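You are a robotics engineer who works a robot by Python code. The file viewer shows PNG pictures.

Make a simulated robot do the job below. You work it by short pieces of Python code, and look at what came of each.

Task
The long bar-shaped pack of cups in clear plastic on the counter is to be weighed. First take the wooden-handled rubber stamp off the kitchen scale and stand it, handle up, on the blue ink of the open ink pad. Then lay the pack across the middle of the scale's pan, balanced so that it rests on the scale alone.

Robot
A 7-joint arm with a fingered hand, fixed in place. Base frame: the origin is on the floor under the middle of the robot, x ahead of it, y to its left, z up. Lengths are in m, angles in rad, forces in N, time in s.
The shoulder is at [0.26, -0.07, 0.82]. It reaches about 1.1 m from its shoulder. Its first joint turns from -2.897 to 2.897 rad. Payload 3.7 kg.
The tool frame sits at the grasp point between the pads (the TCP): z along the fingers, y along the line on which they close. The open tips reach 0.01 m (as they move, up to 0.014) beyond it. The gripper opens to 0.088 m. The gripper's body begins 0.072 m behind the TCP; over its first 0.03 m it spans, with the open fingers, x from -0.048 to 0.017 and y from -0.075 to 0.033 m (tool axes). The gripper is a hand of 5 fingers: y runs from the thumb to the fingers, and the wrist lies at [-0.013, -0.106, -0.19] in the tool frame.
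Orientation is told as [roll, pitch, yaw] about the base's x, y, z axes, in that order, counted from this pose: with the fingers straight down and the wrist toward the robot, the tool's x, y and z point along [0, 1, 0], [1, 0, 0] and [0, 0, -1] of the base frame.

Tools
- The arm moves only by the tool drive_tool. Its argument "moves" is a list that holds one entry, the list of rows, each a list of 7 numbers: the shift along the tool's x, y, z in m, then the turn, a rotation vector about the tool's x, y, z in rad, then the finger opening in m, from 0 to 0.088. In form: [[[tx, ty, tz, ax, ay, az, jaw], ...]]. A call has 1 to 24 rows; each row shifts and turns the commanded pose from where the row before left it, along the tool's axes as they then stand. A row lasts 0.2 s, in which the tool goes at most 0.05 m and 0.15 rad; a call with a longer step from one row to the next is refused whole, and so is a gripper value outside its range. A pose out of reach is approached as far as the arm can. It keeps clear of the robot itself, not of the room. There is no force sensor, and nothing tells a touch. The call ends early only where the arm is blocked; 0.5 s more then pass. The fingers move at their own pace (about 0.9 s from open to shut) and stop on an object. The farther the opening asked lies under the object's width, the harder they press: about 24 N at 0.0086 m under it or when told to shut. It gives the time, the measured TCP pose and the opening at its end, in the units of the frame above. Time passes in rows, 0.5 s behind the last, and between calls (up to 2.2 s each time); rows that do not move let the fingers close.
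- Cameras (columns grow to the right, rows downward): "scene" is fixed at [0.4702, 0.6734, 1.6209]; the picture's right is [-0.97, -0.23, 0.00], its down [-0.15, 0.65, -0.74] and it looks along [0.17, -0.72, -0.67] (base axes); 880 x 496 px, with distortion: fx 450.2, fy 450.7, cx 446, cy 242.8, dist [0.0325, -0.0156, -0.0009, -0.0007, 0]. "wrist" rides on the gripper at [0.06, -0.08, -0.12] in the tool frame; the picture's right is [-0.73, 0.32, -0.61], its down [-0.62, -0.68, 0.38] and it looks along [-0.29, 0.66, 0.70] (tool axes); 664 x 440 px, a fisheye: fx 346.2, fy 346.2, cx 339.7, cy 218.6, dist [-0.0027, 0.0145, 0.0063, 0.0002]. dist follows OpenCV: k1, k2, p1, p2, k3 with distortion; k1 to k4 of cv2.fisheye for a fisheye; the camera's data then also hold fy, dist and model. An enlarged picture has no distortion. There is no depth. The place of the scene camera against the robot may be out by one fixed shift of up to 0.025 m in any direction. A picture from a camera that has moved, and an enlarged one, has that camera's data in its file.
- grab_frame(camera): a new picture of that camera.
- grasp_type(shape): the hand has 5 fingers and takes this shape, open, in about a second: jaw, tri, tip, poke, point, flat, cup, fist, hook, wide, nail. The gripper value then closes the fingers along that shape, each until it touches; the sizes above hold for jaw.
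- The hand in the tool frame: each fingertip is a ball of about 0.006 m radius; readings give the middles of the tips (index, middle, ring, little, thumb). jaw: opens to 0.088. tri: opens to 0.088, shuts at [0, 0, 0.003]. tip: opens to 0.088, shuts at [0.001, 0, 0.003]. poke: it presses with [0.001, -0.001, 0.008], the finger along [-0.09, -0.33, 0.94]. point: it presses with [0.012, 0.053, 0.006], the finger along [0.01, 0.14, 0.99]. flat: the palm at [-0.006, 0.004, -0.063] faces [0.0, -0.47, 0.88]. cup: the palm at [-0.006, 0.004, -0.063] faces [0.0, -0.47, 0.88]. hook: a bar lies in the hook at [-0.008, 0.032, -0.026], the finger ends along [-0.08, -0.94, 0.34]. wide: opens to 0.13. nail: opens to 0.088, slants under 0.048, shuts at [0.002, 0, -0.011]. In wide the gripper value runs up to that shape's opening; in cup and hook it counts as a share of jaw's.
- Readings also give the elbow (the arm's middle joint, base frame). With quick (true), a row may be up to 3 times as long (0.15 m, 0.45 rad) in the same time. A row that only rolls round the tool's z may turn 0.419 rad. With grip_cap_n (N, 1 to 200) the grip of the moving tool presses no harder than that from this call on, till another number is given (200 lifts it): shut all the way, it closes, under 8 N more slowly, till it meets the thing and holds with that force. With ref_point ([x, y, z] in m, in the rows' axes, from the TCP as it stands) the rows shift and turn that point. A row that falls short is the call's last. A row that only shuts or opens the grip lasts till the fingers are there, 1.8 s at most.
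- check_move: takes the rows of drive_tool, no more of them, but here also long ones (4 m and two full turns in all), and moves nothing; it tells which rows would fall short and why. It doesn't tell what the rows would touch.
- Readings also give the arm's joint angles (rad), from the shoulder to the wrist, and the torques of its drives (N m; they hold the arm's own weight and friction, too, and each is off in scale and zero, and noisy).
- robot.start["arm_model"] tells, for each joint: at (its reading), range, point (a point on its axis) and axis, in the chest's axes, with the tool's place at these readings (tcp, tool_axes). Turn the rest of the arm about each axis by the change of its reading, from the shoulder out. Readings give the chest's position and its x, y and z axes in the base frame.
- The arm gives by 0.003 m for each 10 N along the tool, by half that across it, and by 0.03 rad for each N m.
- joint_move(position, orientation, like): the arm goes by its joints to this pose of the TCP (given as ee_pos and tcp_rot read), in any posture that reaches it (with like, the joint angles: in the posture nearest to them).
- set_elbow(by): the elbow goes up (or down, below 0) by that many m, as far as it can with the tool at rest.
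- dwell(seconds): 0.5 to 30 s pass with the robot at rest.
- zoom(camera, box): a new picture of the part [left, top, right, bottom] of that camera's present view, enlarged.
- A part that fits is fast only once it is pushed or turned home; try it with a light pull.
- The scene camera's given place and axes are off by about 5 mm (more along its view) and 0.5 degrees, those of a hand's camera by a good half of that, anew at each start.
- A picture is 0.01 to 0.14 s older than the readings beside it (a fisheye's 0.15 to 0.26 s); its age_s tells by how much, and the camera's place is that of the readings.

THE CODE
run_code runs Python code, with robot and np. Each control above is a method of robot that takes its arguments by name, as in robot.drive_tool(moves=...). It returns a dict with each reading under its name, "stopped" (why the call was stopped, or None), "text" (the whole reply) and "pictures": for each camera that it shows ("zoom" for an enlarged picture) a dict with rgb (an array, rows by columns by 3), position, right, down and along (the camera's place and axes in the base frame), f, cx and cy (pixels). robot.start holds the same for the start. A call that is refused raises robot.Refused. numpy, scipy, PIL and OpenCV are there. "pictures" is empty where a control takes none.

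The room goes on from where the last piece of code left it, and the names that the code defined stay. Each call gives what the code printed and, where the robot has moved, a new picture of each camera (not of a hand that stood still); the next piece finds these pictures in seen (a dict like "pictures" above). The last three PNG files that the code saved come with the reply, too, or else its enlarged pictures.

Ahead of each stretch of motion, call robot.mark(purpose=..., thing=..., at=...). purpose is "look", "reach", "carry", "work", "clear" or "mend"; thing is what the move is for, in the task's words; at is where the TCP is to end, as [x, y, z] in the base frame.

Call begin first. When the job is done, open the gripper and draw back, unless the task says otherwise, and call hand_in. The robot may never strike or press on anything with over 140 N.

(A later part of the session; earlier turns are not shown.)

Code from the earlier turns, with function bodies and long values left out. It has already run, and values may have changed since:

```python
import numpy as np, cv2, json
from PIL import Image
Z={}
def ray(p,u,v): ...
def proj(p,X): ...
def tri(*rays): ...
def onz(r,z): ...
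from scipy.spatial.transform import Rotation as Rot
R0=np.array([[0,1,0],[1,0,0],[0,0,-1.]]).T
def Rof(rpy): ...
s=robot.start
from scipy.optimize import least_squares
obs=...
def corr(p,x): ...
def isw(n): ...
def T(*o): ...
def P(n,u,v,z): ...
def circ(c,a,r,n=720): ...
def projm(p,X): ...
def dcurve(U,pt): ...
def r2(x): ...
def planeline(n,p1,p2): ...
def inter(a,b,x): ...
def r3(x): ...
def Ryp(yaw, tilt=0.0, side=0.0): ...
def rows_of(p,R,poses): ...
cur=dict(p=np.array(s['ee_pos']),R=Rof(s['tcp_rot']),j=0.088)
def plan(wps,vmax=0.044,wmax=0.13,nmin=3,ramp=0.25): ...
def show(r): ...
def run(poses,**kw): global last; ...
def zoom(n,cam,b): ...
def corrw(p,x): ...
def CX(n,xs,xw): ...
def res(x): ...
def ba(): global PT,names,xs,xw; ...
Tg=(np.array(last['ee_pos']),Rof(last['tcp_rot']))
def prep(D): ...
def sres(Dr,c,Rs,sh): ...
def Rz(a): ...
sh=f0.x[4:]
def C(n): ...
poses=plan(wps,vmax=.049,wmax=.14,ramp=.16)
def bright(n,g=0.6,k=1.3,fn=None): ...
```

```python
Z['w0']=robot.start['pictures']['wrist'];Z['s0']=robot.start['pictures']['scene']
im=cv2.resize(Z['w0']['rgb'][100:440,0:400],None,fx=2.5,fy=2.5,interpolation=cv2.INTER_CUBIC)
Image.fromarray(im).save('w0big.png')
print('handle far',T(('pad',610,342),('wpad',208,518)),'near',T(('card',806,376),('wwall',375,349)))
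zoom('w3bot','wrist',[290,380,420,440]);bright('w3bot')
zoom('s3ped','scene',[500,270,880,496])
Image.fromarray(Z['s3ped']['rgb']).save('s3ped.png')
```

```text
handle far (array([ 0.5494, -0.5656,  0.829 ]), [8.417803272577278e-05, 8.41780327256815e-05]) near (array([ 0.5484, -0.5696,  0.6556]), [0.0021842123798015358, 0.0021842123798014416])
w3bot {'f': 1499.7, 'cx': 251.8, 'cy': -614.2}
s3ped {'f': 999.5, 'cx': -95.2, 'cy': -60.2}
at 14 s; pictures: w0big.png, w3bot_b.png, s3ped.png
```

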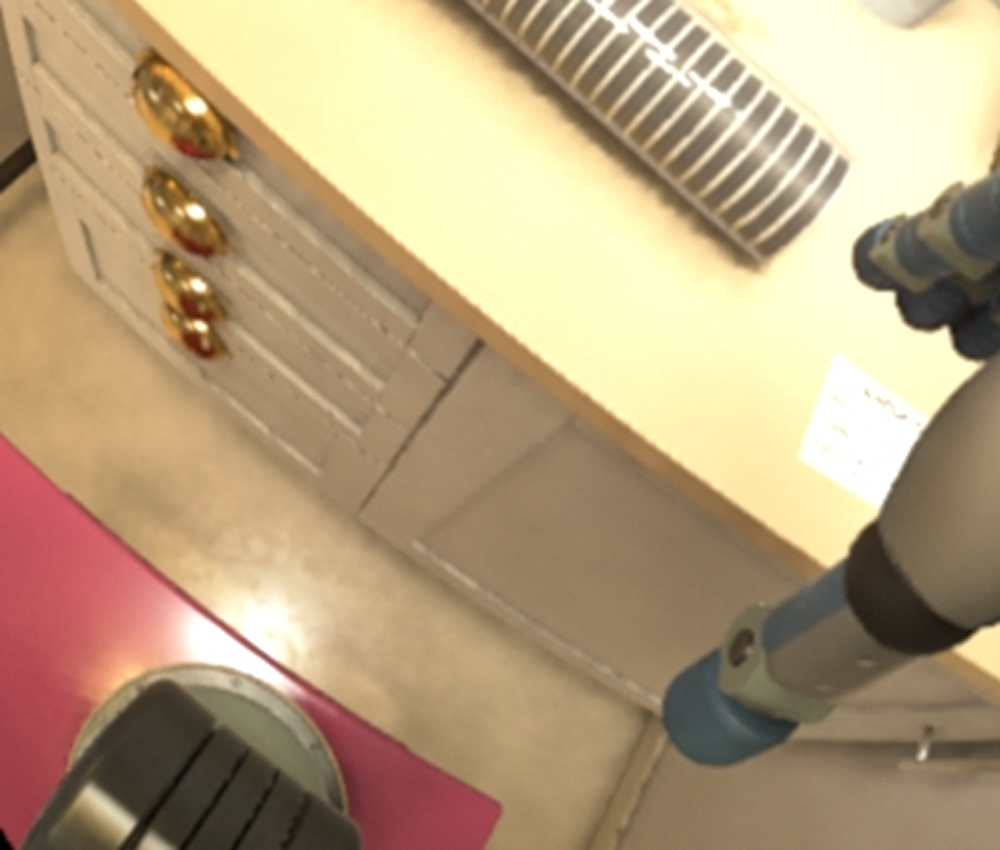

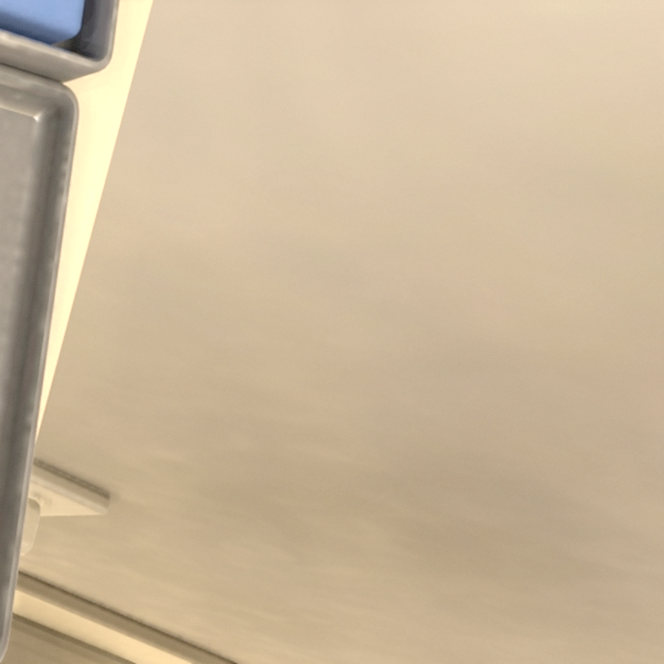

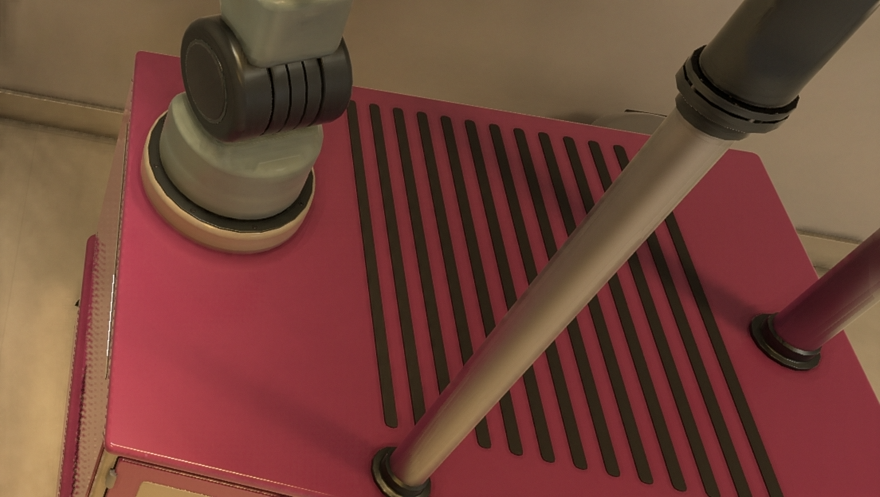

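```python
def onx(r,x): o,d=r;return o+d*(x-o[0])/d[0]
def ony(r,y): o,d=r;return o+d*(y-o[1])/d[1]
print('stand corner',T(('s3ped',137,52),('w0',501/2.5,100+806/2.5)))
zt=T(('s3ped',137,52),('w0',501/2.5,100+806/2.5))[0][2]
print('stand other corners',P('s3ped',107,445,zt),P('s3ped',758,155,zt))
for z in(.05,.1,.15):print('bumper',P('s3ped',88,238,z))
a=planeline('s3floor',(392,70),(300,497));b=planeline('w0',(362/2.5,100+519/2.5),(650/2.5,100+708/2.5))
def intery(a,b,y):
    A=np.array([a[0][[0,2]],b[0][[0,2]]]);return np.linalg.solve(A,[a[1]-a[0][1]*y,b[1]-b[0][1]*y])
print('cab bottom edge',intery(a,b,-.5),intery(a,b,-.3))
for z in(.08,.1,.12):print(P('s3floor',380,130,z),P('w0',650/2.5,100+708/2.5,z),P('w0',362/2.5,100+519/2.5,z))
print('socket',T(('wwall',135,640),('w3bot',108,495)),ony(ray(C('wwall'),135,640),-.6),ony(ray(C('wwall'),105,620),-.6),ony(ray(C('w3bot'),108,495),-.6))
print('cable',[P('wwall',u,v,0) for u,v in[(0,585),(30,620)]])
obs['padFarL'].append(('w3pad',146,243));obs['padNearR'].append(('w3pad',409,587));obs['padNearL'].append(('w3pad',47,470))
obs['blot'].append(('w3',226,399))
ba()
a=planeline('skirt',(186,216),(615,291));b=planeline('wwall',(174,325),(35,645));print('skirt top',inter(a,b,.5),'foot',P('skirt',170,296,0),P('skirt',594,373,0),P('wwall',160,305,0))
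print('counter far edge',P('w3pad',0,104,.899),P('w3pad',200,245,.899))
```

```text
stand corner (array([ 0.3677, -0.2578,  0.6161]), [0.001626492866303616, 0.0016264928663034498])
stand other corners [0.3702 0.2531 0.6161] [-0.3657 -0.257   0.6161]
bumper [ 0.3718 -0.3308  0.05  ]
bumper [ 0.3749 -0.2985  0.1   ]
bumper [ 0.3781 -0.2663  0.15  ]
cab bottom edge [0.5859 0.1722] [0.5861 0.1734]
[ 0.5928 -0.5679  0.08  ] [ 0.6044 -0.5566  0.08  ] [ 0.6055 -0.0628  0.08  ]
[ 0.5912 -0.5516  0.1   ] [ 0.6004 -0.5482  0.1   ] [ 0.6015 -0.0627  0.1   ]
[ 0.5896 -0.5354  0.12  ] [ 0.5963 -0.5399  0.12  ] [ 0.5974 -0.0625  0.12  ]
socket (array([ 0.245 , -0.5583,  0.4436]), [0.02008217547987635, 0.020082175479876504]) [ 0.2419 -0.6     0.3353] [ 0.2379 -0.6     0.2498] [ 0.1519 -0.6     0.3327]
cable [array([ 0.2031, -0.554 ,  0.    ]), array([ 0.1816, -0.6192,  0.    ])]
[-0.0006  0.0019 -0.0108 -0.0004 -0.0044 -0.0049] [-0.0001  0.0026  0.0024 -0.0029  0.0045 -0.0017] 13.135042359734001
cardTL [ 0.6842 -0.224   0.901 ] [0.0011 0.0017 0.0022]
cardBL [ 0.6084 -0.229   0.901 ] [0.001  0.0017 0.0022]
dTR [0.6375 0.2909 0.9207] [0.0008 0.0013 0.0022]
dBR [0.6138 0.2908 0.9207] [0.0008 0.0013 0.0022]
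dBL [0.6138 0.3504 0.9208] [0.0009 0.0013 0.0022]
dTL [0.6374 0.3505 0.9207] [0.0009 0.0013 0.0022]
T [0.6264 0.2659 0.923 ] [0.0008 0.0013 0.0022]
padFarL [ 0.6945 -0.572   0.9163] [0.0014 0.0013 0.0023]
padFarR [ 0.5885 -0.592   0.9164] [0.0014 0.002  0.0024]
padNearL [ 0.6811 -0.5043  0.9164] [0.0013 0.0009 0.0024]
padNearR [ 0.5763 -0.5236  0.9161] [0.0011 0.0009 0.0023]
corner [ 0.5604 -0.5965  0.9006] [0.0015 0.0033 0.0027]
blot [ 0.6209 -0.4779  0.9035] [0.0011 0.0008 0.0023]
clip [0.6109 0.581  0.7076] [0.0017 0.0031 0.005 ]
ccorner [0.5631 0.458  0.9024] [0.001  0.0016 0.0025]
skirt top [-0.597   0.0774] foot [ 0.6013 -0.5954  0.    ] [ 0.3369 -0.5939  0.    ] [ 0.6063 -0.5881  0.    ]
counter far edge [ 0.7517 -0.5965  0.899 ] [ 0.68   -0.5954  0.899 ]
at 14 s; pictures: none, as the robot has not moved
```

```python
am=robot.start['arm_model'];chest=np.array(robot.start['chest position']);CA=np.array(robot.start['chest axes']).T
AX=np.array(am['axis']);AX/=np.linalg.norm(AX,axis=1)[:,None];PO=np.array(am['point']);Q0=np.array(am['at']);RG=np.array(am['range'])
TA=np.array(am['tool_axes']).T;U_,_,V_=np.linalg.svd(TA);TA=U_@V_
def rod(a,t):
    K=np.array([[0,-a[2],a[1]],[a[2],0,-a[0]],[-a[1],a[0],0]]);return np.eye(3)+np.sin(t)*K+(1-np.cos(t))*K@K
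def fk(q):
    R=np.eye(3);t=chest.copy();pts=[];axs=[]
    for i in range(7):
        pts.append(R@PO[i]+t);axs.append(R@AX[i])
        Ri=rod(AX[i],q[i]-Q0[i]);t=t+R@(PO[i]-Ri@PO[i]);R=R@Ri
    return R@np.array(am['tcp'])+t,R@TA,np.array(pts),np.array(axs)
q3=np.array(last['joint angles']);p,R,pts,axs=fk(q3);print(p,last['ee_pos'],pts,Rot.from_matrix(R@Rof(last['tcp_rot']).T).as_rotvec())
# stamp on the floor: frame x = long axis, z = handle
def stampR(yaw,tilt):
    h=np.array([np.sin(yaw)*np.cos(tilt),-np.cos(yaw)*np.cos(tilt),-np.sin(tilt)])
    u=np.array([np.sin(yaw)*np.sin(tilt),-np.cos(yaw)*np.sin(tilt),np.cos(tilt)])
    return np.array([u,np.cross(h,u),h]).T
tl=np.radians(18.5)
DF=dict(box={'s3st':[(420,166),(465,161),(486,185),(488,280),(489,360),(384,374)]},knob={'s3st':[(424,124),(437,140),(445,160)]},neck={})
DrF=prep(DF)
def rf(x):
    Rs=stampR(x[2],tl);c=np.array([x[0],x[1],(sh[0]-sh[3])*np.cos(tl)+sh[3]+sh[3]*np.sin(tl)*-1])
    o=list(sres(DrF,c,Rs,sh))
    for sx,sy,uv in((1,1,(482,194)),(-1,1,(486,374)),(-1,-1,(395,386))):
        o+=list((proj(C('s3st'),c+Rs@[sx*.0285,sy*.0127,-.016])-uv)/4)
    return o
print(stampR(.35,tl))
ff=least_squares(rf,[.585,-.545,.35],x_scale=[.01,.01,.3]);print(ff.x,np.degrees(ff.x[2]),ff.fun)
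```

```text
[ 0.6337 -0.5197  1.0127] [0.6331, -0.5204, 1.0109] [[ 0.2608 -0.07    0.6601]
 [ 0.2608 -0.0699  0.8201]
 [ 0.2664 -0.0816  0.9594]
 [ 0.312  -0.135   1.281 ]
 [ 0.4193 -0.2228  1.2777]
 [ 0.6273 -0.3887  1.1866]
 [ 0.625  -0.438   1.1368]] [-0.002  -0.0009 -0.0012]
[[ 0.1088 -0.9394  0.3252]
 [-0.2981 -0.3429 -0.8908]
 [ 0.9483  0.     -0.3173]]
[ 0.5932 -0.5412  0.3863] 22.135100016205865 [ 0.37    0.0938  0.2388  0.0901 -0.1494  0.043   0.3192 -0.084  -0.204
 -0.0764  0.5627 -0.0418 -0.6913  0.1079 -0.5771]
at 14 s; pictures: none, as the robot has not moved
```

```python
BOX={'top':([.56,-.7,.865],[1.2,.46,.901]),'cab':([.581,-.7,.1],[1.2,.45,.87]),'plinth':([.625,-.7,0],[1.2,.45,.1]),'handle':([.542,-.575,.65],[.59,-.558,.835]),
'wall':([-2,-1,0],[2,-.604,3]),'skirt':([-2,-1,0],[2,-.594,.08]),'floor':([-2,-2,-1],[2,2,0]),'stand':([-.37,-.26,0],[.372,.26,.618]),'bumper':([-.39,-.28,.05],[.39,.28,.17]),
'socket':([.14,-.61,.1],[.25,-.56,.34]),'pad':([.565,-.595,.9],[.697,-.43,.918]),'pack':([.675,-.155,.9],[.775,.27,1.0]),'gold':([.55,.05,.2],[.6,.35,.85])}
BN=list(BOX);BL=np.array([BOX[k][0] for k in BN]);BH=np.array([BOX[k][1] for k in BN])
HS={'itip':(.004,.024,.003,.008),'iDIP':(.005,.03,-.01,.008),'iPIP':(.008,.04,-.03,.009),'iMCP':(.01,.022,-.067,.012),'mPIP':(-.008,.046,-.03,.009),'mtip':(-.008,.024,.003,.008),
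'ring':(-.025,.025,-.035,.012),'lit':(-.038,.02,-.04,.012),'palm':(-.015,0,-.08,.035),'palm2':(-.015,-.04,-.105,.038),'flange':(-.013,-.07,-.14,.045),'wrist':(-.013,-.106,-.19,.055),
'ttip':(0,-.024,.003,.008),'t2':(.003,-.035,-.025,.009),'t3':(.005,-.035,-.06,.016),'cam':(.06,-.08,-.12,.03),'brk':(.05,-.095,-.15,.025)}
HN=list(HS);HP=np.array([HS[k] for k in HN])
def spheres(q):
    p,R,pts,axs=fk(q);S=[np.c_[p+HP[:,:3]@R.T,HP[:,3]]];N=list(HN)
    up=pts[1]+axs[2]*((pts[3]-pts[1])@axs[2])
    for t in(.35,.45,.55,.7,.85): S.append([[*(pts[1]+t*(up-pts[1])),.058]]);N.append('upper')
    S.append([[*pts[3],.082]]);N.append('elbow')
    for t in(-.15,0,.2,.4,.6,.8): S.append([[*(pts[4]+t*(pts[5]-pts[4])),.06 if t<.1 else .048]]);N.append('fore')
    return np.vstack(S),N
def dists(S):
    d=np.maximum(BL[None]-S[:,None,:3],S[:,None,:3]-BH[None])
    return np.linalg.norm(np.maximum(d,0),axis=2)+np.minimum(d.max(2),0)-S[:,3:4]
def clear(q,n=4):
    S,N=spheres(q);D=dists(S);idx=np.argsort(D.ravel())[:n]
    return [(N[i//len(BN)],BN[i%len(BN)],round(float(D.ravel()[i]),3)) for i in idx]
def ik(p,R,q0,wreg=0.0,marg=.05,wc=1.):
    def f(q):
        P_,R_,_,_=fk(q);S,N=spheres(q);D=dists(S)[len(HN):].min(1)
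        return np.r_[(P_-p)*100,Rot.from_matrix(R_@R.T).as_rotvec()*20,wc*np.maximum(marg-D,0)*10,wreg*(q-q0),wc*2*np.maximum(0,.12-np.minimum(q-RG[:,0],RG[:,1]-q))]
    s_=least_squares(f,np.clip(q0,RG[:,0]+1e-3,RG[:,1]-1e-3),bounds=(RG[:,0],RG[:,1]),max_nfev=80)
    return s_.x,np.linalg.norm(s_.fun[:3])/100,np.linalg.norm(s_.fun[3:6])/20
Rs=stampR(ff.x[2],tl);cs=np.array([ff.x[0],ff.x[1],.0282])
def handR(yaw,pitch,roll):
    Rq=stampR(np.radians(yaw),np.radians(pitch));u,w,h=Rq.T;r=np.radians(roll)
    z=-(np.cos(r)*u+np.sin(r)*w);return np.array([np.cross(h,z),h,z]).T
pin=cs+Rs@[.021,.003,-.008];print(pin)
for yaw,pitch,roll in[(22,18,45),(22,18,35),(15,10,40),(10,15,40),(10,10,35),(22,5,35),(5,15,45),(15,10,30)]:
    R=handR(yaw,pitch,roll);p=pin-R[:,2]*.003
    for q0 in([1.15,1.95,0,1.1,0,0,0],[1.15,1.95,0,1.1,1.5,-.5,-1.5],[1.15,1.95,0,1.1,-1.5,.5,1.5]):
        q,e,er=ik(p,R,np.array(q0,float))
        print((yaw,pitch,roll),q.round(2),round(e,4),round(er,3),fk(q)[2][[3,5]].round(2).tolist(),clear(q))
```

```text
[ 0.59   -0.5415  0.0507]
(22, 18, 45) [ 1.66  2.06  0.57  1.11 -1.57 -0.26  1.2 ] 0.0007 0.004 [[0.25, -0.47, 0.57], [0.43, -0.54, 0.2]] [('palm', 'skirt', -0.014), ('mPIP', 'skirt', -0.012), ('palm', 'wall', -0.011), ('iPIP', 'skirt', -0.006)]
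(22, 18, 45) [ 1.06  1.96 -0.2   1.11  2.22  0.85 -1.56] 0.0003 0.002 [[0.46, -0.44, 0.61], [0.43, -0.54, 0.2]] [('palm', 'skirt', -0.014), ('mPIP', 'skirt', -0.013), ('palm', 'wall', -0.012), ('iPIP', 'skirt', -0.006)]
(22, 18, 45) [ 1.06  1.96 -0.2   1.11 -0.92 -0.85  1.58] 0.0003 0.002 [[0.46, -0.44, 0.61], [0.43, -0.54, 0.2]] [('palm', 'skirt', -0.014), ('mPIP', 'skirt', -0.013), ('palm', 'wall', -0.012), ('iPIP', 'skirt', -0.006)]
(22, 18, 35) [ 1.7   2.06  0.67  1.18 -0.41 -0.1  -0.14] 0.0006 0.003 [[0.24, -0.47, 0.57], [0.46, -0.54, 0.23]] [('mPIP', 'skirt', -0.012), ('palm', 'wall', -0.011), ('iMCP', 'cab', -0.006), ('cam', 'cab', -0.006)]
(22, 18, 35) [ 1.66  2.04  0.62  1.17  2.42  0.13 -2.9 ] 0.0007 0.004 [[0.25, -0.47, 0.58], [0.46, -0.54, 0.23]] [('mPIP', 'skirt', -0.012), ('palm', 'wall', -0.011), ('iMCP', 'cab', -0.006), ('cam', 'cab', -0.006)]
(22, 18, 35) [ 1.08  1.89 -0.11  1.17 -0.91 -0.66  1.39] 0.0004 0.002 [[0.46, -0.45, 0.63], [0.46, -0.54, 0.23]] [('mPIP', 'skirt', -0.013), ('palm', 'wall', -0.011), ('iMCP', 'cab', -0.006), ('cam', 'cab', -0.006)]
(15, 10, 40) [ 1.13  1.92 -0.05  1.22 -0.65 -0.81  1.15] 0.0 0.0 [[0.44, -0.45, 0.62], [0.44, -0.5, 0.21]] [('mPIP', 'skirt', -0.011), ('iPIP', 'skirt', -0.004), ('mPIP', 'wall', -0.001), ('palm', 'skirt', 0.001)]
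(15, 10, 40) [ 1.61  2.02  0.49  1.22 -0.82 -0.46  0.52] 0.0001 0.0 [[0.27, -0.47, 0.58], [0.44, -0.5, 0.21]] [('mPIP', 'skirt', -0.011), ('iPIP', 'skirt', -0.003), ('mPIP', 'wall', -0.001), ('palm', 'skirt', 0.001)]
(15, 10, 40) [ 1.61  2.02  0.49  1.22 -0.82 -0.46  0.52] 0.0001 0.0 [[0.27, -0.47, 0.58], [0.44, -0.5, 0.21]] [('mPIP', 'skirt', -0.011), ('iPIP', 'skirt', -0.003), ('mPIP', 'wall', -0.001), ('palm', 'skirt', 0.001)]
(10, 15, 40) [ 1.12  1.91 -0.05  1.23 -0.63 -0.75  1.26] 0.0 0.0 [[0.45, -0.45, 0.63], [0.45, -0.5, 0.21]] [('mPIP', 'skirt', -0.01), ('iPIP', 'skirt', -0.005), ('mPIP', 'wall', -0.0), ('palm', 'skirt', 0.001)]
(10, 15, 40) [ 1.63  2.03  0.53  1.23  2.47  0.4  -2.69] 0.0001 0.0 [[0.26, -0.47, 0.58], [0.45, -0.5, 0.21]] [('mPIP', 'skirt', -0.01), ('iPIP', 'skirt', -0.005), ('mPIP', 'wall', -0.0), ('palm', 'skirt', 0.001)]
(10, 15, 40) [ 1.12  1.91 -0.05  1.23 -0.63 -0.75  1.26] 0.0 0.0 [[0.45, -0.45, 0.63], [0.45, -0.5, 0.21]] [('mPIP', 'skirt', -0.01), ('iPIP', 'skirt', -0.005), ('mPIP', 'wall', -0.0), ('palm', 'skirt', 0.001)]
(10, 10, 35) [ 1.13  1.9   0.01  1.27 -0.48 -0.75  0.99] 0.0 0.0 [[0.44, -0.46, 0.63], [0.46, -0.49, 0.22]] [('mPIP', 'skirt', -0.009), ('cam', 'cab', -0.008), ('iPIP', 'skirt', -0.003), ('mPIP', 'wall', 0.001)]
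(10, 10, 35) [ 1.59  2.01  0.5   1.27  2.65  0.5  -2.89] 0.0001 0.001 [[0.27, -0.48, 0.59], [0.46, -0.49, 0.22]] [('mPIP', 'skirt', -0.009), ('cam', 'cab', -0.008), ('iPIP', 'skirt', -0.003), ('mPIP', 'wall', 0.001)]
(10, 10, 35) [ 1.13  1.9   0.01  1.27 -0.48 -0.75  0.99] 0.0 0.0 [[0.44, -0.46, 0.63], [0.46, -0.49, 0.22]] [('mPIP', 'skirt', -0.009), ('cam', 'cab', -0.008), ('iPIP', 'skirt', -0.003), ('mPIP', 'wall', 0.001)]
(22, 5, 35) [ 1.12  1.92 -0.06  1.22 -0.66 -0.82  1.  ] 0.0 0.0 [[0.44, -0.45, 0.62], [0.44, -0.5, 0.21]] [('mPIP', 'skirt', -0.01), ('iMCP', 'cab', -0.002), ('iPIP', 'skirt', -0.001), ('mPIP', 'wall', -0.0)]
(22, 5, 35) [ 1.62  2.03  0.52  1.22 -0.83 -0.44  0.32] 0.0001 0.001 [[0.26, -0.47, 0.58], [0.44, -0.5, 0.21]] [('mPIP', 'skirt', -0.01), ('iMCP', 'cab', -0.002), ('iPIP', 'skirt', -0.001), ('mPIP', 'wall', -0.0)]
(22, 5, 35) [ 1.62  2.03  0.52  1.22 -0.83 -0.44  0.32] 0.0001 0.001 [[0.26, -0.47, 0.58], [0.44, -0.5, 0.21]] [('mPIP', 'skirt', -0.01), ('iMCP', 'cab', -0.002), ('iPIP', 'skirt', -0.001), ('mPIP', 'wall', -0.0)]
(5, 15, 45) [ 1.17  1.93  0.01  1.24 -0.58 -0.81  1.25] 0.0 0.0 [[0.42, -0.46, 0.62], [0.44, -0.49, 0.2]] [('mPIP', 'skirt', -0.008), ('iPIP', 'skirt', -0.004), ('mPIP', 'wall', 0.002), ('palm', 'skirt', 0.003)]
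(5, 15, 45) [ 1.55  2.01  0.42  1.24  2.42  0.56 -2.39] 0.0001 0.0 [[0.29, -0.48, 0.59], [0.44, -0.48, 0.2]] [('mPIP', 'skirt', -0.008), ('iPIP', 'skirt', -0.004), ('mPIP', 'wall', 0.002), ('palm', 'skirt', 0.003)]
(5, 15, 45) [ 1.17  1.93  0.01  1.24 -0.58 -0.81  1.25] 0.0 0.0 [[0.42, -0.46, 0.62], [0.44, -0.49, 0.2]] [('mPIP', 'skirt', -0.008), ('iPIP', 'skirt', -0.004), ('mPIP', 'wall', 0.002), ('palm', 'skirt', 0.003)]
(15, 10, 30) [ 1.12  1.87 -0.01  1.27 -0.51 -0.67  0.92] 0.0 0.0 [[0.45, -0.46, 0.64], [0.47, -0.5, 0.23]] [('cam', 'cab', -0.016), ('mPIP', 'skirt', -0.01), ('iMCP', 'cab', -0.004), ('iPIP', 'skirt', -0.002)]
(15, 10, 30) [ 1.64  2.03  0.59  1.27 -0.33 -0.41 -0.13] 0.0001 0.0 [[0.25, -0.47, 0.58], [0.47, -0.5, 0.23]] [('cam', 'cab', -0.016), ('mPIP', 'skirt', -0.01), ('iMCP', 'cab', -0.004), ('iPIP', 'skirt', -0.002)]
(15, 10, 30) [ 1.12  1.87 -0.01  1.27 -0.51 -0.67  0.92] 0.0 0.0 [[0.45, -0.46, 0.64], [0.47, -0.5, 0.23]] [('cam', 'cab', -0.016), ('mPIP', 'skirt', -0.01), ('iMCP', 'cab', -0.004), ('iPIP', 'skirt', -0.002)]
at 14 s; pictures: none, as the robot has not moved
```

```python
p0_,R0_=np.array(s['ee_pos']),Rof(s['tcp_rot'])
def ontool(n,u,v,xt,p=p0_,R=R0_):
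    o,d=ray(C(n),u,v);o=R.T@(o-p);d=R.T@d;return o+d*(xt-o[0])/d[0]
for nm,u,v,xt in[('iDIP',253,358,.012),('iPIP',290,296,.014),('iMCP',350,165,.014),('mDIP',218,326,-.002),('mPIP',235,246,0),('mMCP',340,120,-.003),('back1',352,78,-.012),('back2',400,42,-.015),('back3',465,12,-.015),('tIP',601,370,.006),('tMCP',583,270,.004),('tbase',560,150,.004),('twide',618,215,.004)]:
    print(nm,ontool('hand',u,v,xt))
print('closed 0.024')
for nm,u,v,xt in[('iDIP',333,236,.015),('iPIP',311,198,.016),('mPIP',291,139,0),('tIP',537,230,.006),('camc',775,250,.06)]:
    print(nm,ontool('s2hand',u,v,xt,Tg[0]+[.0019,-.001,.0],Tg[1]))
print('curled, tri')
p3,R3=np.array(last['ee_pos']),Rof(last['tcp_rot'])
def ontooly(n,u,v,yt,p,R):
    o,d=ray(C(n),u,v);o=R.T@(o-p);d=R.T@d;return o+d*(yt-o[1])/d[1]
for nm,u,v,yt in[('ringlow',485,92,.0),('litlow',525,86,0.),('lit side',545,20,.02),('tip',428,168,0)]: print(nm,ontooly('s3pad',u,v,yt,p3,R3))
```

```text
iDIP [ 0.012   0.0444 -0.0095]
iPIP [ 0.014   0.037  -0.0297]
iMCP [ 0.014   0.0267 -0.0677]
mDIP [-0.002   0.0551 -0.0101]
mPIP [ 0.      0.0532 -0.035 ]
mMCP [-0.003   0.0309 -0.0713]
back1 [-0.012   0.0294 -0.0787]
back2 [-0.015   0.0188 -0.0881]
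back3 [-0.015   0.0041 -0.0974]
tIP [ 0.006  -0.0451 -0.0136]
tMCP [ 0.004  -0.0356 -0.0403]
tbase [ 0.004  -0.0242 -0.0722]
twide [ 0.004  -0.0414 -0.0564]
closed 0.024
iDIP [ 0.015   0.0239 -0.005 ]
iPIP [ 0.016   0.0295 -0.0251]
mPIP [ 0.      0.039  -0.0241]
tIP [ 0.006  -0.0291 -0.0088]
camc [ 0.06   -0.0869 -0.1201]
curled, tri
ringlow [-0.0227  0.     -0.0311]
litlow [-0.0407  0.     -0.0365]
lit side [-0.0448  0.02   -0.058 ]
tip [0.0025 0.     0.0124]
at 14 s; pictures: none, as the robot has not moved
```

```python
BOX['cab']=([.586,-.7,.1],[1.2,.45,.87]);BL=np.array([BOX[k][0] for k in BN]);BH=np.array([BOX[k][1] for k in BN])
HS={'itip':(.002,.026,.003,.0075),'iDIP':(.005,.031,-.007,.008),'iPIP':(.008,.033,-.027,.0085),'iMCP':(.009,.027,-.066,.011),'mMCP':(-.007,.026,-.07,.011),'rMCP':(-.023,.024,-.071,.011),'lMCP':(-.038,.02,-.07,.01),
'mPIP':(-.008,.026,-.028,.009),'rPIP':(-.023,.024,-.032,.009),'lPIP':(-.038,.02,-.038,.009),'back1':(.002,0,-.083,.017),'back2':(-.031,0,-.083,.017),
'palm2':(-.014,-.04,-.105,.034),'flange':(-.013,-.07,-.14,.045),'wrist':(-.013,-.106,-.19,.055),
'ttip':(0,-.026,.003,.008),'t2':(.003,-.033,-.015,.009),'t3':(.004,-.028,-.055,.016),'cam':(.06,-.085,-.122,.028),'brk':(.05,-.1,-.15,.025)}
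HN=list(HS);HP=np.array([HS[k] for k in HN])
for yaw,pitch,roll in[(22,18,45),(8,8,45),(10,10,45),(10,10,48),(12,8,45),(8,12,48),(5,10,45)]:
    R=handR(yaw,pitch,roll);p=pin-R[:,2]*.003
    q,e,er=ik(p,R,np.array([1.15,1.9,0,1.25,-.55,-.8,1.15]))
    print((yaw,pitch,roll),q.round(2),round(e,4),round(er,3),fk(q)[2][[3,5]].round(2).tolist(),clear(q,7))
```

```text
(22, 18, 45) [ 1.05  1.96 -0.22  1.11 -0.9  -0.86  1.59] 0.0003 0.002 [[0.46, -0.44, 0.61], [0.43, -0.54, 0.2]] [('rMCP', 'skirt', -0.013), ('lMCP', 'skirt', -0.011), ('mMCP', 'wall', -0.006), ('rMCP', 'wall', -0.005), ('mMCP', 'skirt', -0.004), ('back2', 'skirt', -0.004), ('iMCP', 'wall', -0.004)]
(8, 8, 45) [ 1.17  1.96  0.    1.23 -0.55 -0.91  1.12] 0.0 0.0 [[0.42, -0.45, 0.61], [0.43, -0.48, 0.19]] [('rMCP', 'skirt', 0.004), ('iPIP', 'skirt', 0.006), ('mMCP', 'skirt', 0.007), ('lMCP', 'skirt', 0.009), ('iMCP', 'wall', 0.012), ('mMCP', 'wall', 0.012), ('mPIP', 'skirt', 0.012)]
(10, 10, 45) [ 1.18  1.95  0.    1.22 -0.62 -0.87  1.17] 0.0 0.0 [[0.42, -0.46, 0.61], [0.43, -0.49, 0.19]] [('rMCP', 'skirt', 0.0), ('mMCP', 'skirt', 0.004), ('iPIP', 'skirt', 0.005), ('lMCP', 'skirt', 0.005), ('mMCP', 'wall', 0.008), ('iMCP', 'wall', 0.009), ('rMCP', 'wall', 0.01)]
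(10, 10, 48) [ 1.2   1.97  0.01  1.19 -0.66 -0.9   1.2 ] 0.0 0.0 [[0.41, -0.46, 0.6], [0.43, -0.49, 0.19]] [('rMCP', 'skirt', 0.0), ('mMCP', 'skirt', 0.002), ('iPIP', 'skirt', 0.005), ('lMCP', 'skirt', 0.006), ('iMCP', 'wall', 0.008), ('mMCP', 'wall', 0.009), ('iMCP', 'skirt', 0.009)]
(12, 8, 45) [ 1.19  1.96  0.    1.21 -0.64 -0.89  1.14] 0.0 0.0 [[0.42, -0.46, 0.61], [0.43, -0.49, 0.19]] [('rMCP', 'skirt', -0.0), ('lMCP', 'skirt', 0.003), ('iPIP', 'skirt', 0.005), ('mMCP', 'skirt', 0.005), ('mMCP', 'wall', 0.008), ('iMCP', 'wall', 0.009), ('rMCP', 'wall', 0.009)]
(8, 12, 48) [ 1.19  1.96  0.    1.21 -0.64 -0.88  1.25] 0.0 0.0 [[0.42, -0.46, 0.6], [0.43, -0.48, 0.19]] [('rMCP', 'skirt', 0.002), ('mMCP', 'skirt', 0.002), ('iPIP', 'skirt', 0.004), ('lMCP', 'skirt', 0.008), ('iMCP', 'skirt', 0.008), ('iMCP', 'wall', 0.008), ('mMCP', 'wall', 0.009)]
(5, 10, 45) [ 1.16  1.95  0.    1.24 -0.5  -0.89  1.16] 0.0 0.0 [[0.43, -0.45, 0.61], [0.44, -0.47, 0.19]] [('iPIP', 'skirt', 0.006), ('rMCP', 'skirt', 0.006), ('mMCP', 'skirt', 0.008), ('lMCP', 'skirt', 0.012), ('iMCP', 'wall', 0.012), ('iDIP', 'skirt', 0.012), ('mPIP', 'skirt', 0.013)]
at 14 s; pictures: none, as the robot has not moved
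```

```python
from scipy.optimize import minimize
RA=handR(7,9,45)
look=np.array([.522,-.52,.128])
ql,e,er=ik(look,RA,np.array([1.15,1.9,0,1.25,-.55,-.8,1.15]),marg=.06);print(ql.round(3),e,er,clear(ql,6))
def segclear(qa,qb,n=24): return np.array([dists(spheres(qa+(qb-qa)*t)[0]).min() for t in np.linspace(0,1,n)])
def pathcost(x,qs,qe,nv,m=.05):
    Q=[qs]+list(x.reshape(nv,7))+[qe];o=[]
    for a,b in zip(Q[:-1],Q[1:]):
        for t in np.linspace(0,1,16)[1:]:
            D=dists(spheres(a+(b-a)*t)[0]).min(1);o+=list(np.maximum(m-D,0)*30)
        o+=list((b-a)*.25)
    return np.array(o)
for nv,x0 in((1,[1.15,.75,.1,2.35,-.7,.3,1.25]),(2,[1.15,.35,.2,2.35,-.7,.5,1.3, 1.15,1.4,0,1.95,-.6,-.3,1.2])):
    lo=np.tile(RG[:,0]+.1,nv);hi=np.tile(RG[:,1]-.1,nv)
    sp=least_squares(pathcost,x0,args=(q3,ql,nv),bounds=(lo,hi),max_nfev=40)
    Q=[q3]+list(sp.x.reshape(nv,7))+[ql];print(nv,sp.cost)
    for a,b in zip(Q[:-1],Q[1:]):
        sc=segclear(a,b,30);i=sc.argmin();print(b.round(2),fk(b)[0],sc.min(),i,clear(a+(b-a)*i/29,3))
        tp=np.array([fk(a+(b-a)*t)[0] for t in np.linspace(0,1,11)]);d=tp[-1]-tp[0];d/=np.linalg.norm(d)
        print('   dev',np.linalg.norm(np.cross(tp-tp[0],d),axis=1).max(),'sink',min(tp[0,2],tp[-1,2])-tp[:,2].min())
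    globals()['Q%d'%nv]=Q
```

```text
[ 1.076  1.804 -0.191  1.578 -0.483 -1.16   1.241] 8.578120907354408e-05 0.00043036051444207793 [('iMCP', 'wall', 0.033), ('mMCP', 'wall', 0.034), ('rMCP', 'wall', 0.036), ('iPIP', 'wall', 0.038), ('elbow', 'handle', 0.039), ('elbow', 'cab', 0.039)]
1 16.292608621549615
[ 1.28  0.34  0.29  2.47 -1.6   1.91 -1.45] [ 0.2809 -0.4978  0.9474] 0.003741499811274744 20 [('wrist', 'pad', 0.004), ('wrist', 'top', 0.01), ('wrist', 'cab', 0.051)]
   dev 0.04847408440934622 sink 0.01898240280548613
[ 1.08  1.8  -0.19  1.58 -0.48 -1.16  1.24] [ 0.522  -0.52    0.1279] 0.016836752460284876 21 [('fore', 'wall', 0.017), ('fore', 'wall', 0.019), ('elbow', 'top', 0.022)]
   dev 0.0850544466366165 sink 0.0
2 4.524144941984008
[ 1.16 -0.07  0.05  2.37 -0.95  0.87  0.32] [ 0.2977 -0.4462  0.8704] 0.04260248571800275 7 [('ttip', 'pad', 0.043), ('iPIP', 'wall', 0.044), ('itip', 'pad', 0.045)]
   dev 0.028316323857196176 sink 0.0
[ 1.17  1.58  0.08  2.02 -0.56 -0.27  0.67] [ 0.4482 -0.2601  0.1926] 0.02293823708320454 27 [('elbow', 'wall', 0.023), ('elbow', 'handle', 0.029), ('elbow', 'top', 0.036)]
   dev 0.12786352049522468 sink 0.0
[ 1.08  1.8  -0.19  1.58 -0.48 -1.16  1.24] [ 0.522  -0.52    0.1279] 0.02474329376789859 0 [('elbow', 'wall', 0.025), ('elbow', 'handle', 0.031), ('lPIP', 'bumper', 0.04)]
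   dev 0.03258159948055148 sink 0.010352575738228231
at 14 s; pictures: none, as the robot has not moved
```

```python
zoom('s3arm','scene',[430,20,720,340])
im=Z['s3arm']['rgb'].copy();pc=C('s3arm');S,N=spheres(q3)
for s_,n in zip(S,N):
    uv=proj(pc,s_[:3]);dep=(s_[:3]-pc['position'])@pc['along']
    cv2.circle(im,(int(uv[0]),int(uv[1])),int(pc['f']*s_[3]/dep),(0,255,0),1)
Image.fromarray(cv2.resize(im,None,fx=1.6,fy=1.6)).save('ov.png')
```

```text
s3arm {'f': 704.8, 'cx': 239.8, 'cy': 345.4}
at 14 s; pictures: ov.png
```

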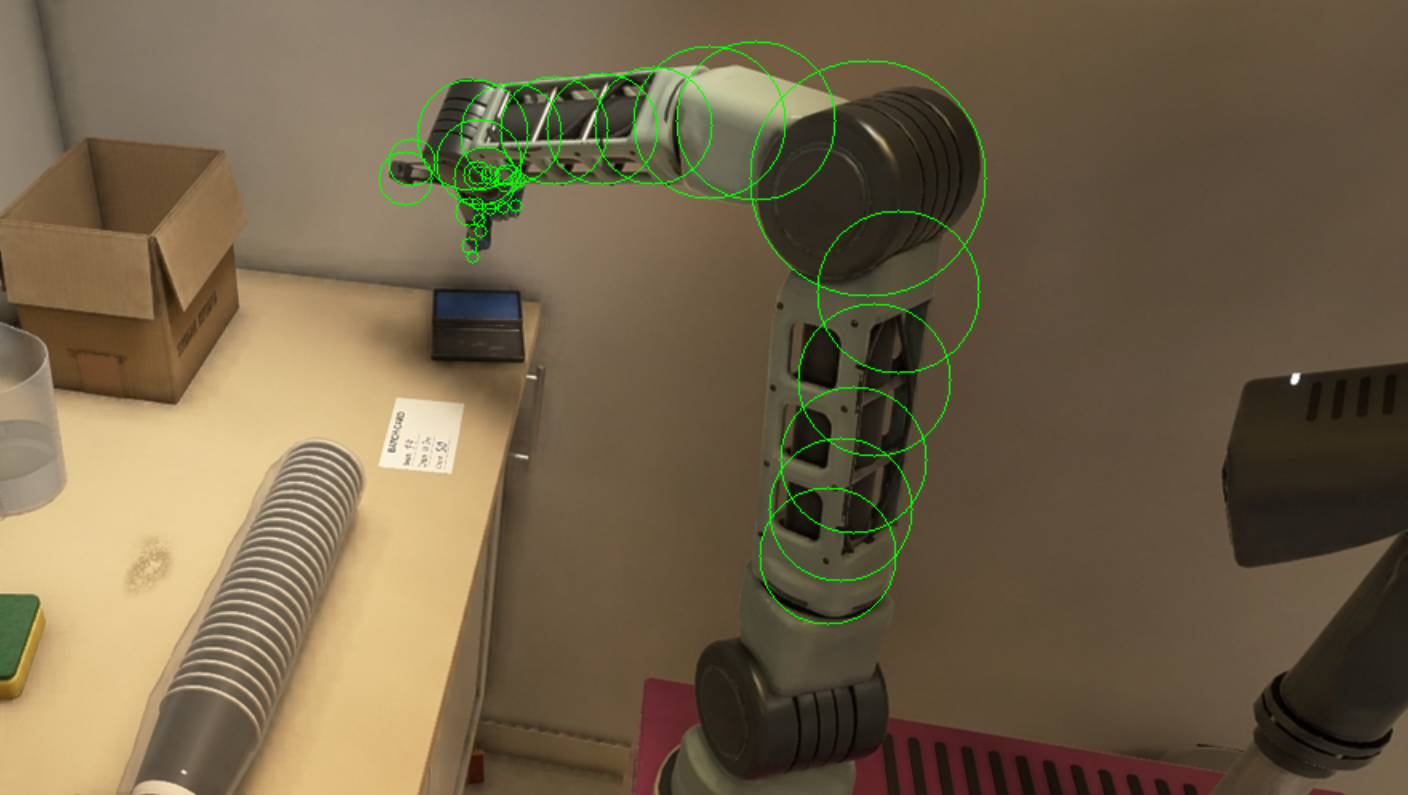

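```python
def spheres(q):
    p,R,pts,axs=fk(q);S=[np.c_[p+HP[:,:3]@R.T,HP[:,3]]];N=list(HN)
    for t in(.35,.45,.55,.7,.85): S.append([[*(pts[1]+t*(pts[3]-pts[1])),.064]]);N.append('upper')
    S.append([[*pts[3],.082]]);N.append('elbow')
    S.append([[*((pts[3]+pts[4])/2),.066]]);N.append('fore0')
    for t,r_ in((0,.064),(.2,.06),(.4,.056),(.6,.052),(.8,.05)): S.append([[*(pts[4]+t*(pts[5]-pts[4])),r_]]);N.append('fore')
    return np.vstack(S),N
ql,e,er=ik(look,RA,np.array([1.15,1.9,0,1.25,-.55,-.8,1.15]),marg=.05);print(ql.round(3),e,er,clear(ql,6))
def report(Q):
    for a,b in zip(Q[:-1],Q[1:]):
        sc=segclear(a,b,30);i=sc.argmin();print(b.round(2),fk(b)[0],round(sc.min(),3),i,clear(a+(b-a)*i/29,4))
        tp=np.array([fk(a+(b-a)*t)[0] for t in np.linspace(0,1,11)]);d=tp[-1]-tp[0];d/=np.linalg.norm(d)
        print('   dev',np.linalg.norm(np.cross(tp-tp[0],d),axis=1).max(),'sink',min(tp[0,2],tp[-1,2])-tp[:,2].min())
        print('   ',[min(( (n,BN[j],round(float(D[k,j]),3)) for k,n in enumerate(N) for j in (BN.index('stand'),BN.index('bumper'))),key=lambda z:z[2]) for D,N in [(dists(spheres(a+(b-a)*t)[0]),spheres(a)[1]) for t in (.2,.4,.6,.8,1)]])
for x0 in([1.16,-.07,.05,2.37,-.95,.87,.32,1.17,1.58,.08,2.02,-.56,-.27,.67],[1.16,.3,.05,2.4,-.8,.6,.8,1.15,1.3,0,2.1,-.56,-.4,1.]):
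    lo=np.tile(RG[:,0]+.1,2);hi=np.tile(RG[:,1]-.1,2)
    sp=least_squares(pathcost,x0,args=(q3,ql,2),bounds=(lo,hi),max_nfev=50)
    Q=[q3]+list(sp.x.reshape(2,7))+[ql];print(sp.cost);report(Q)
    globals().setdefault('cands',[]).append(Q)
```

```text
[ 1.135  1.794 -0.14   1.578 -0.515 -1.129  1.178] 2.464719363390638e-05 0.00013829877997759984 [('iMCP', 'wall', 0.033), ('mMCP', 'wall', 0.034), ('rMCP', 'wall', 0.036), ('iPIP', 'wall', 0.038), ('lMCP', 'wall', 0.042), ('iDIP', 'wall', 0.044)]
3.6866467236155493
[ 1.19 -0.08  0.05  2.37 -0.93  0.87  0.32] [ 0.2894 -0.443   0.8738] 0.043 5 [('iPIP', 'wall', 0.043), ('iDIP', 'wall', 0.044), ('itip', 'wall', 0.048), ('mPIP', 'wall', 0.05)]
   dev 0.02977044081820666 sink 0.0
    [('upper', 'stand', 0.3), ('upper', 'stand', 0.301), ('upper', 'stand', 0.301), ('upper', 'stand', 0.302), ('upper', 'stand', 0.302)]
[ 1.15  1.57  0.07  2.02 -0.56 -0.28  0.66] [ 0.4469 -0.2605  0.1921] 0.025 27 [('elbow', 'wall', 0.025), ('elbow', 'handle', 0.026), ('elbow', 'top', 0.031), ('fore0', 'handle', 0.044)]
   dev 0.1323377790790745 sink 0.0
    [('ttip', 'stand', 0.239), ('ttip', 'stand', 0.2), ('ttip', 'stand', 0.17), ('ttip', 'stand', 0.109), ('lPIP', 'bumper', 0.04)]
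[ 1.13  1.79 -0.14  1.58 -0.51 -1.13  1.18] [ 0.522 -0.52   0.128] 0.027 0 [('elbow', 'wall', 0.027), ('elbow', 'handle', 0.027), ('lPIP', 'bumper', 0.04), ('flange', 'stand', 0.046)]
   dev 0.030005510240759363 sink 0.008010750983547671
    [('wrist', 'stand', 0.064), ('wrist', 'stand', 0.081), ('upper', 'stand', 0.086), ('upper', 'stand', 0.075), ('upper', 'stand', 0.064)]
4.667589552121556
[ 1.17 -0.01  0.07  2.41 -1.07  0.89  0.26] [ 0.2819 -0.4507  0.8547] 0.037 8 [('itip', 'pad', 0.037), ('iDIP', 'pad', 0.04), ('ttip', 'pad', 0.04), ('iPIP', 'wall', 0.042)]
   dev 0.03241885852693487 sink 0.0
    [('upper', 'stand', 0.3), ('upper', 'stand', 0.3), ('upper', 'stand', 0.301), ('upper', 'stand', 0.301), ('cam', 'stand', 0.286)]
[ 1.15  1.39  0.07  2.19 -0.36 -0.49  0.59] [ 0.472  -0.3084  0.2649] 0.025 29 [('elbow', 'top', 0.025), ('elbow', 'wall', 0.027), ('elbow', 'handle', 0.03), ('elbow', 'pad', 0.037)]
   dev 0.07421268766460994 sink 0.0
    [('ttip', 'stand', 0.214), ('t2', 'stand', 0.165), ('ttip', 'stand', 0.143), ('ttip', 'stand', 0.117), ('wrist', 'stand', 0.053)]
[ 1.13  1.79 -0.14  1.58 -0.51 -1.13  1.18] [ 0.522 -0.52   0.128] 0.025 6 [('elbow', 'wall', 0.025), ('elbow', 'handle', 0.026), ('elbow', 'top', 0.033), ('fore0', 'handle', 0.046)]
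   dev 0.008592968581527824 sink 0.0
    [('wrist', 'stand', 0.072), ('wrist', 'stand', 0.09), ('upper', 'stand', 0.104), ('upper', 'stand', 0.084), ('upper', 'stand', 0.064)]
at 14 s; pictures: none, as the robot has not moved
```

```python
QD=cands[1]
def rpy(R): return Rot.from_matrix(R@R0.T).as_euler('xyz')
def jmove(q):
    global last
    p,R,_,_=fk(q)
    r=robot.joint_move(position=list(map(float,p)),orientation=list(map(float,rpy(R))),like=list(map(float,q)));last=r
    cur.update(p=p,R=R);show(r);qq=np.array(r['joint angles']);print('dq',qq-q,clear(qq));return r
robot.mark(purpose='mend',thing='wooden-handled rubber stamp',at=list(map(float,pin)))
r=jmove(QD[1]);print(r['text'])
```

```text
stopped None
time 16.1
ee_pos [0.2821, -0.4517, 0.8542]
tcp_rot [-0.988, 0.634, -1.211]
finger_gap 0.0001
fingertips [[0.0076, 0.002, 0.0025], [-0.0061, -0.0002, 0.0016], [-0.0221, -0.0036, -0.0553], [-0.0306, -0.0036, -0.0592], [0.0012, -0.0007, 0.0004]]
joint angles [1.264, -0.009, 0.161, 2.409, -1.077, 0.895, 0.264]
joint torques [-0.52, -10.91, 0.79, -8.82, -0.41, 0.51, 0.0]
elbow [0.2793, -0.1051, 1.2884]
dq [ 0.0935 -0.0028  0.0953  0.0033 -0.0025  0.0007  0.0028] [('lMCP', 'wall', 0.104), ('lPIP', 'wall', 0.105), ('rMCP', 'wall', 0.109), ('rPIP', 'wall', 0.112)]
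time: 16.1
ee_pos: [0.2821, -0.4517, 0.8542]
tcp_rot: [-0.988, 0.634, -1.211]
finger_gap: 0.0001
shape: tri
fingertips: [[0.0076, 0.002, 0.0025], [-0.0061, -0.0002, 0.0016], [-0.0221, -0.0036, -0.0553], [-0.0306, -0.0036, -0.0592], [0.0012, -0.0007, 0.0004]]
joint angles: [1.264, -0.009, 0.161, 2.409, -1.077, 0.895, 0.264]
joint torques: [-0.52, -10.91, 0.79, -8.82, -0.41, 0.51, 0.0]
elbow: [0.2793, -0.1051, 1.2884]
chest position: [0.2615, -0.0011, 0.8196]
chest axes: [[1.0, 0.0, -0.0008], [0.0, 1.0, 0.0008], [0.0008, -0.0008, 1.0]]
at 16 s; pictures: scene, wrist
```

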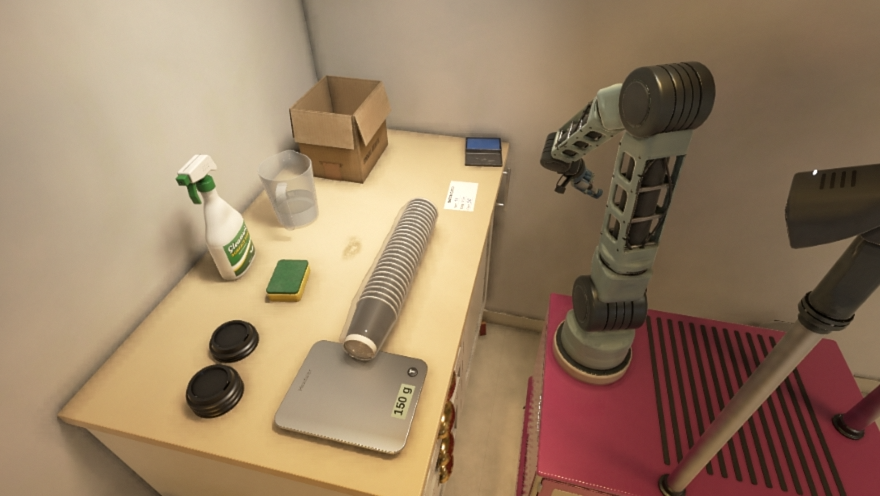

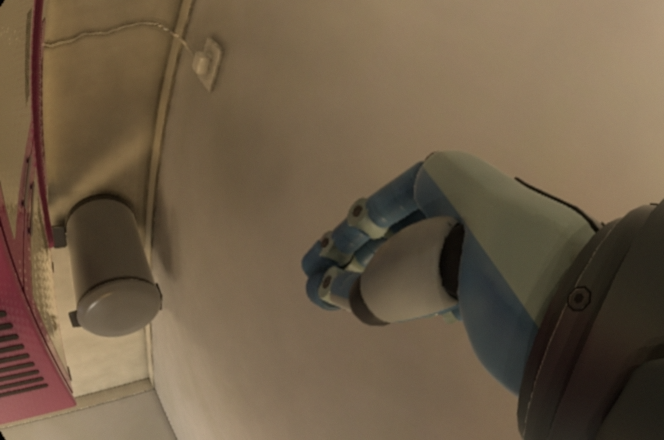

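```python
Z['w4']=seen['wrist']
qn=np.array(last['joint angles'])
qm=QD[1]+(QD[2]-QD[1])*.7
report([qn,qm,QD[2],QD[3]])
r=jmove(qm)
```

```text
[ 1.16  0.97  0.07  2.26 -0.58 -0.07  0.49] [ 0.4624 -0.393   0.4201] 0.049 29 [('fore', 'top', 0.049), ('fore', 'top', 0.052), ('cam', 'cab', 0.052), ('fore', 'pad', 0.054)]
   dev 0.03742669059028648 sink 0.0
    [('ttip', 'stand', 0.235), ('ttip', 'stand', 0.187), ('ttip', 'stand', 0.162), ('ttip', 'stand', 0.147), ('ttip', 'stand', 0.13)]
[ 1.15  1.39  0.07  2.19 -0.36 -0.49  0.59] [ 0.472  -0.3084  0.2649] 0.025 29 [('elbow', 'top', 0.025), ('elbow', 'wall', 0.027), ('elbow', 'handle', 0.03), ('elbow', 'pad', 0.037)]
   dev 0.008375161900147473 sink 0.0
    [('ttip', 'stand', 0.123), ('wrist', 'stand', 0.114), ('wrist', 'stand', 0.096), ('wrist', 'stand', 0.076), ('wrist', 'stand', 0.053)]
[ 1.13  1.79 -0.14  1.58 -0.51 -1.13  1.18] [ 0.522 -0.52   0.128] 0.025 6 [('elbow', 'wall', 0.025), ('elbow', 'handle', 0.026), ('elbow', 'top', 0.033), ('fore0', 'handle', 0.046)]
   dev 0.008592968581527824 sink 0.0
    [('wrist', 'stand', 0.072), ('wrist', 'stand', 0.09), ('upper', 'stand', 0.104), ('upper', 'stand', 0.084), ('upper', 'stand', 0.064)]
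stopped None
time 19.4
ee_pos [0.4639, -0.3925, 0.419]
tcp_rot [0.128, 0.66, -0.955]
finger_gap 0.0001
fingertips [[0.0076, 0.002, 0.0025], [-0.0061, -0.0002, 0.0016], [-0.0221, -0.0036, -0.0553], [-0.0306, -0.0036, -0.0592], [0.0012, -0.0007, 0.0004]]
joint angles [1.159, 0.972, 0.07, 2.257, -0.592, -0.073, 0.504]
joint torques [-0.44, -28.66, 0.95, -0.36, 0.06, -0.04, -0.07]
elbow [0.4267, -0.4447, 1.0452]
dq [ 0.0009 -0.0025  0.0027  0.0017 -0.0167 -0.0015  0.0155] [('fore', 'top', 0.049), ('cam', 'cab', 0.052), ('fore', 'top', 0.052), ('fore', 'pad', 0.054)]
at 19 s; pictures: scene, wrist
```

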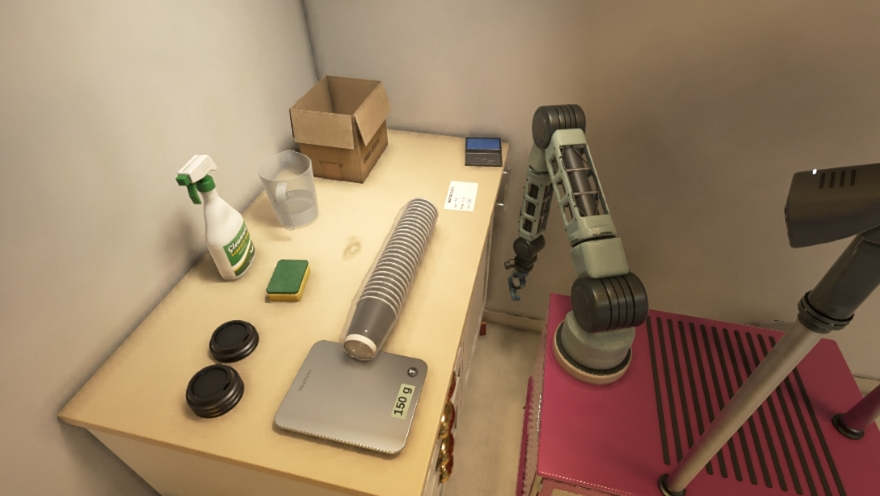

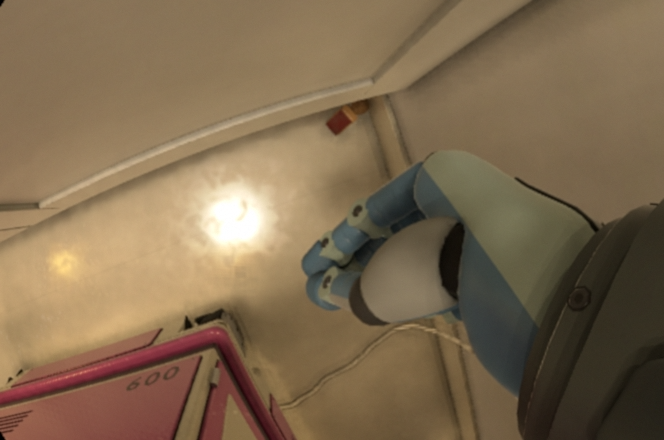

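```python
Z['w5']=seen['wrist']
zoom('w5st','wrist',[310,75,410,175]);bright('w5st')
qn=np.array(last['joint angles']);report([qn,ql])
pc=C('w5st')
print([proj(pc,cs+Rs@[sx*.0285,sy*.0127,-.016]) for sx,sy in((1,1),(-1,1),(-1,-1),(1,-1))])
```

```text
w5st {'f': 2075.7, 'cx': 199.3, 'cy': 927.2}
[ 1.13  1.79 -0.14  1.58 -0.51 -1.13  1.18] [ 0.522 -0.52   0.128] 0.023 17 [('fore', 'wall', 0.023), ('elbow', 'wall', 0.025), ('elbow', 'handle', 0.027), ('elbow', 'top', 0.03)]
   dev 0.034072598614557914 sink 0.0
    [('wrist', 'stand', 0.161), ('upper', 'stand', 0.168), ('upper', 'stand', 0.141), ('upper', 'stand', 0.106), ('upper', 'stand', 0.064)]
[array([289.1684, 329.0626]), array([192.1871, 414.5354]), array([131.7737, 341.0362]), array([223.6524, 247.5267])]
at 19 s; pictures: w5st_b.png
```

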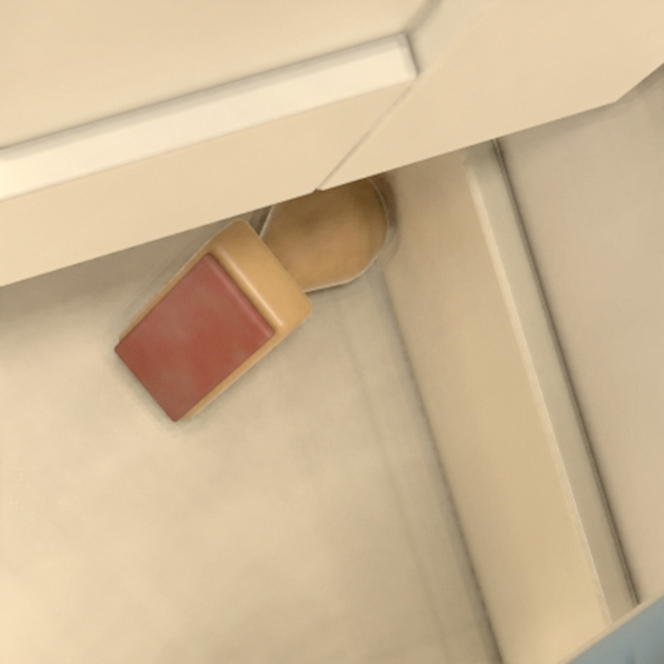

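```python
a=planeline('s3floor',(392,70),(300,497));b=planeline('w5st',(0,286),(615,101))
print('cab bottom',intery(a,b,-.5),[onx(ray(C('w5st'),300,195),x) for x in(.585,.59,.595)])
a=planeline('skirt',(186,216),(615,291));b=planeline('w5st',(470,170),(605,610));print('skirt top front',inter(a,b,.55),P('w5st',470,170,.078),P('w5st',605,610,.078),'back',P('w5st',497,142,.08),P('w5st',637,600,.08),'foot',P('w5st',400,340,0),P('w5st',495,650,0))
r=robot.grasp_type(shape='tip');show(r);cur['j']=.088
r=jmove(ql)
```

```text
cab bottom [0.5908 0.1564] [array([ 0.585 , -0.5104,  0.1871]), array([ 0.59  , -0.5193,  0.1611]), array([ 0.595 , -0.5282,  0.135 ])]
skirt top front [-0.5843  0.093 ] [ 0.5999 -0.5908  0.078 ] [ 0.4878 -0.5905  0.078 ] back [ 0.604  -0.5988  0.08  ] [ 0.4876 -0.5986  0.08  ] foot [ 0.575  -0.5893  0.    ] [ 0.4837 -0.5883  0.    ]
stopped None
time 20.3
ee_pos [0.4639, -0.3927, 0.4193]
tcp_rot [0.127, 0.659, -0.954]
finger_gap 0.0795
fingertips [[0.0017, 0.0472, 0.0026], [-0.0079, -0.0037, -0.0387], [-0.0214, -0.005, -0.05], [-0.0297, -0.0071, -0.0543], [-0.0002, -0.0489, 0.0019]]
joint angles [1.159, 0.972, 0.068, 2.257, -0.592, -0.073, 0.503]
joint torques [-0.2, -28.61, 1.27, -0.44, 0.0, 0.11, -0.04]
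elbow [0.4267, -0.4447, 1.0452]
stopped None
time 23.1
ee_pos [0.5219, -0.5199, 0.1278]
tcp_rot [0.782, 0.164, -1.452]
finger_gap 0.0828
fingertips [[0.0004, 0.0493, 0.0023], [-0.0079, -0.0045, -0.0407], [-0.0214, -0.0058, -0.047], [-0.0311, -0.0074, -0.0524], [0.0004, -0.0506, 0.001]]
joint angles [1.147, 1.787, -0.126, 1.585, -0.518, -1.119, 1.162]
joint torques [0.18, -30.55, -0.58, 0.71, 0.12, -0.58, -0.09]
elbow [0.4378, -0.4801, 0.6764]
dq [ 0.0124 -0.0071  0.0136  0.0073 -0.0032  0.0097 -0.0163] [('iMCP', 'wall', 0.034), ('mMCP', 'wall', 0.034), ('rMCP', 'wall', 0.037), ('iPIP', 'wall', 0.038)]
at 23 s; pictures: scene, wrist
```

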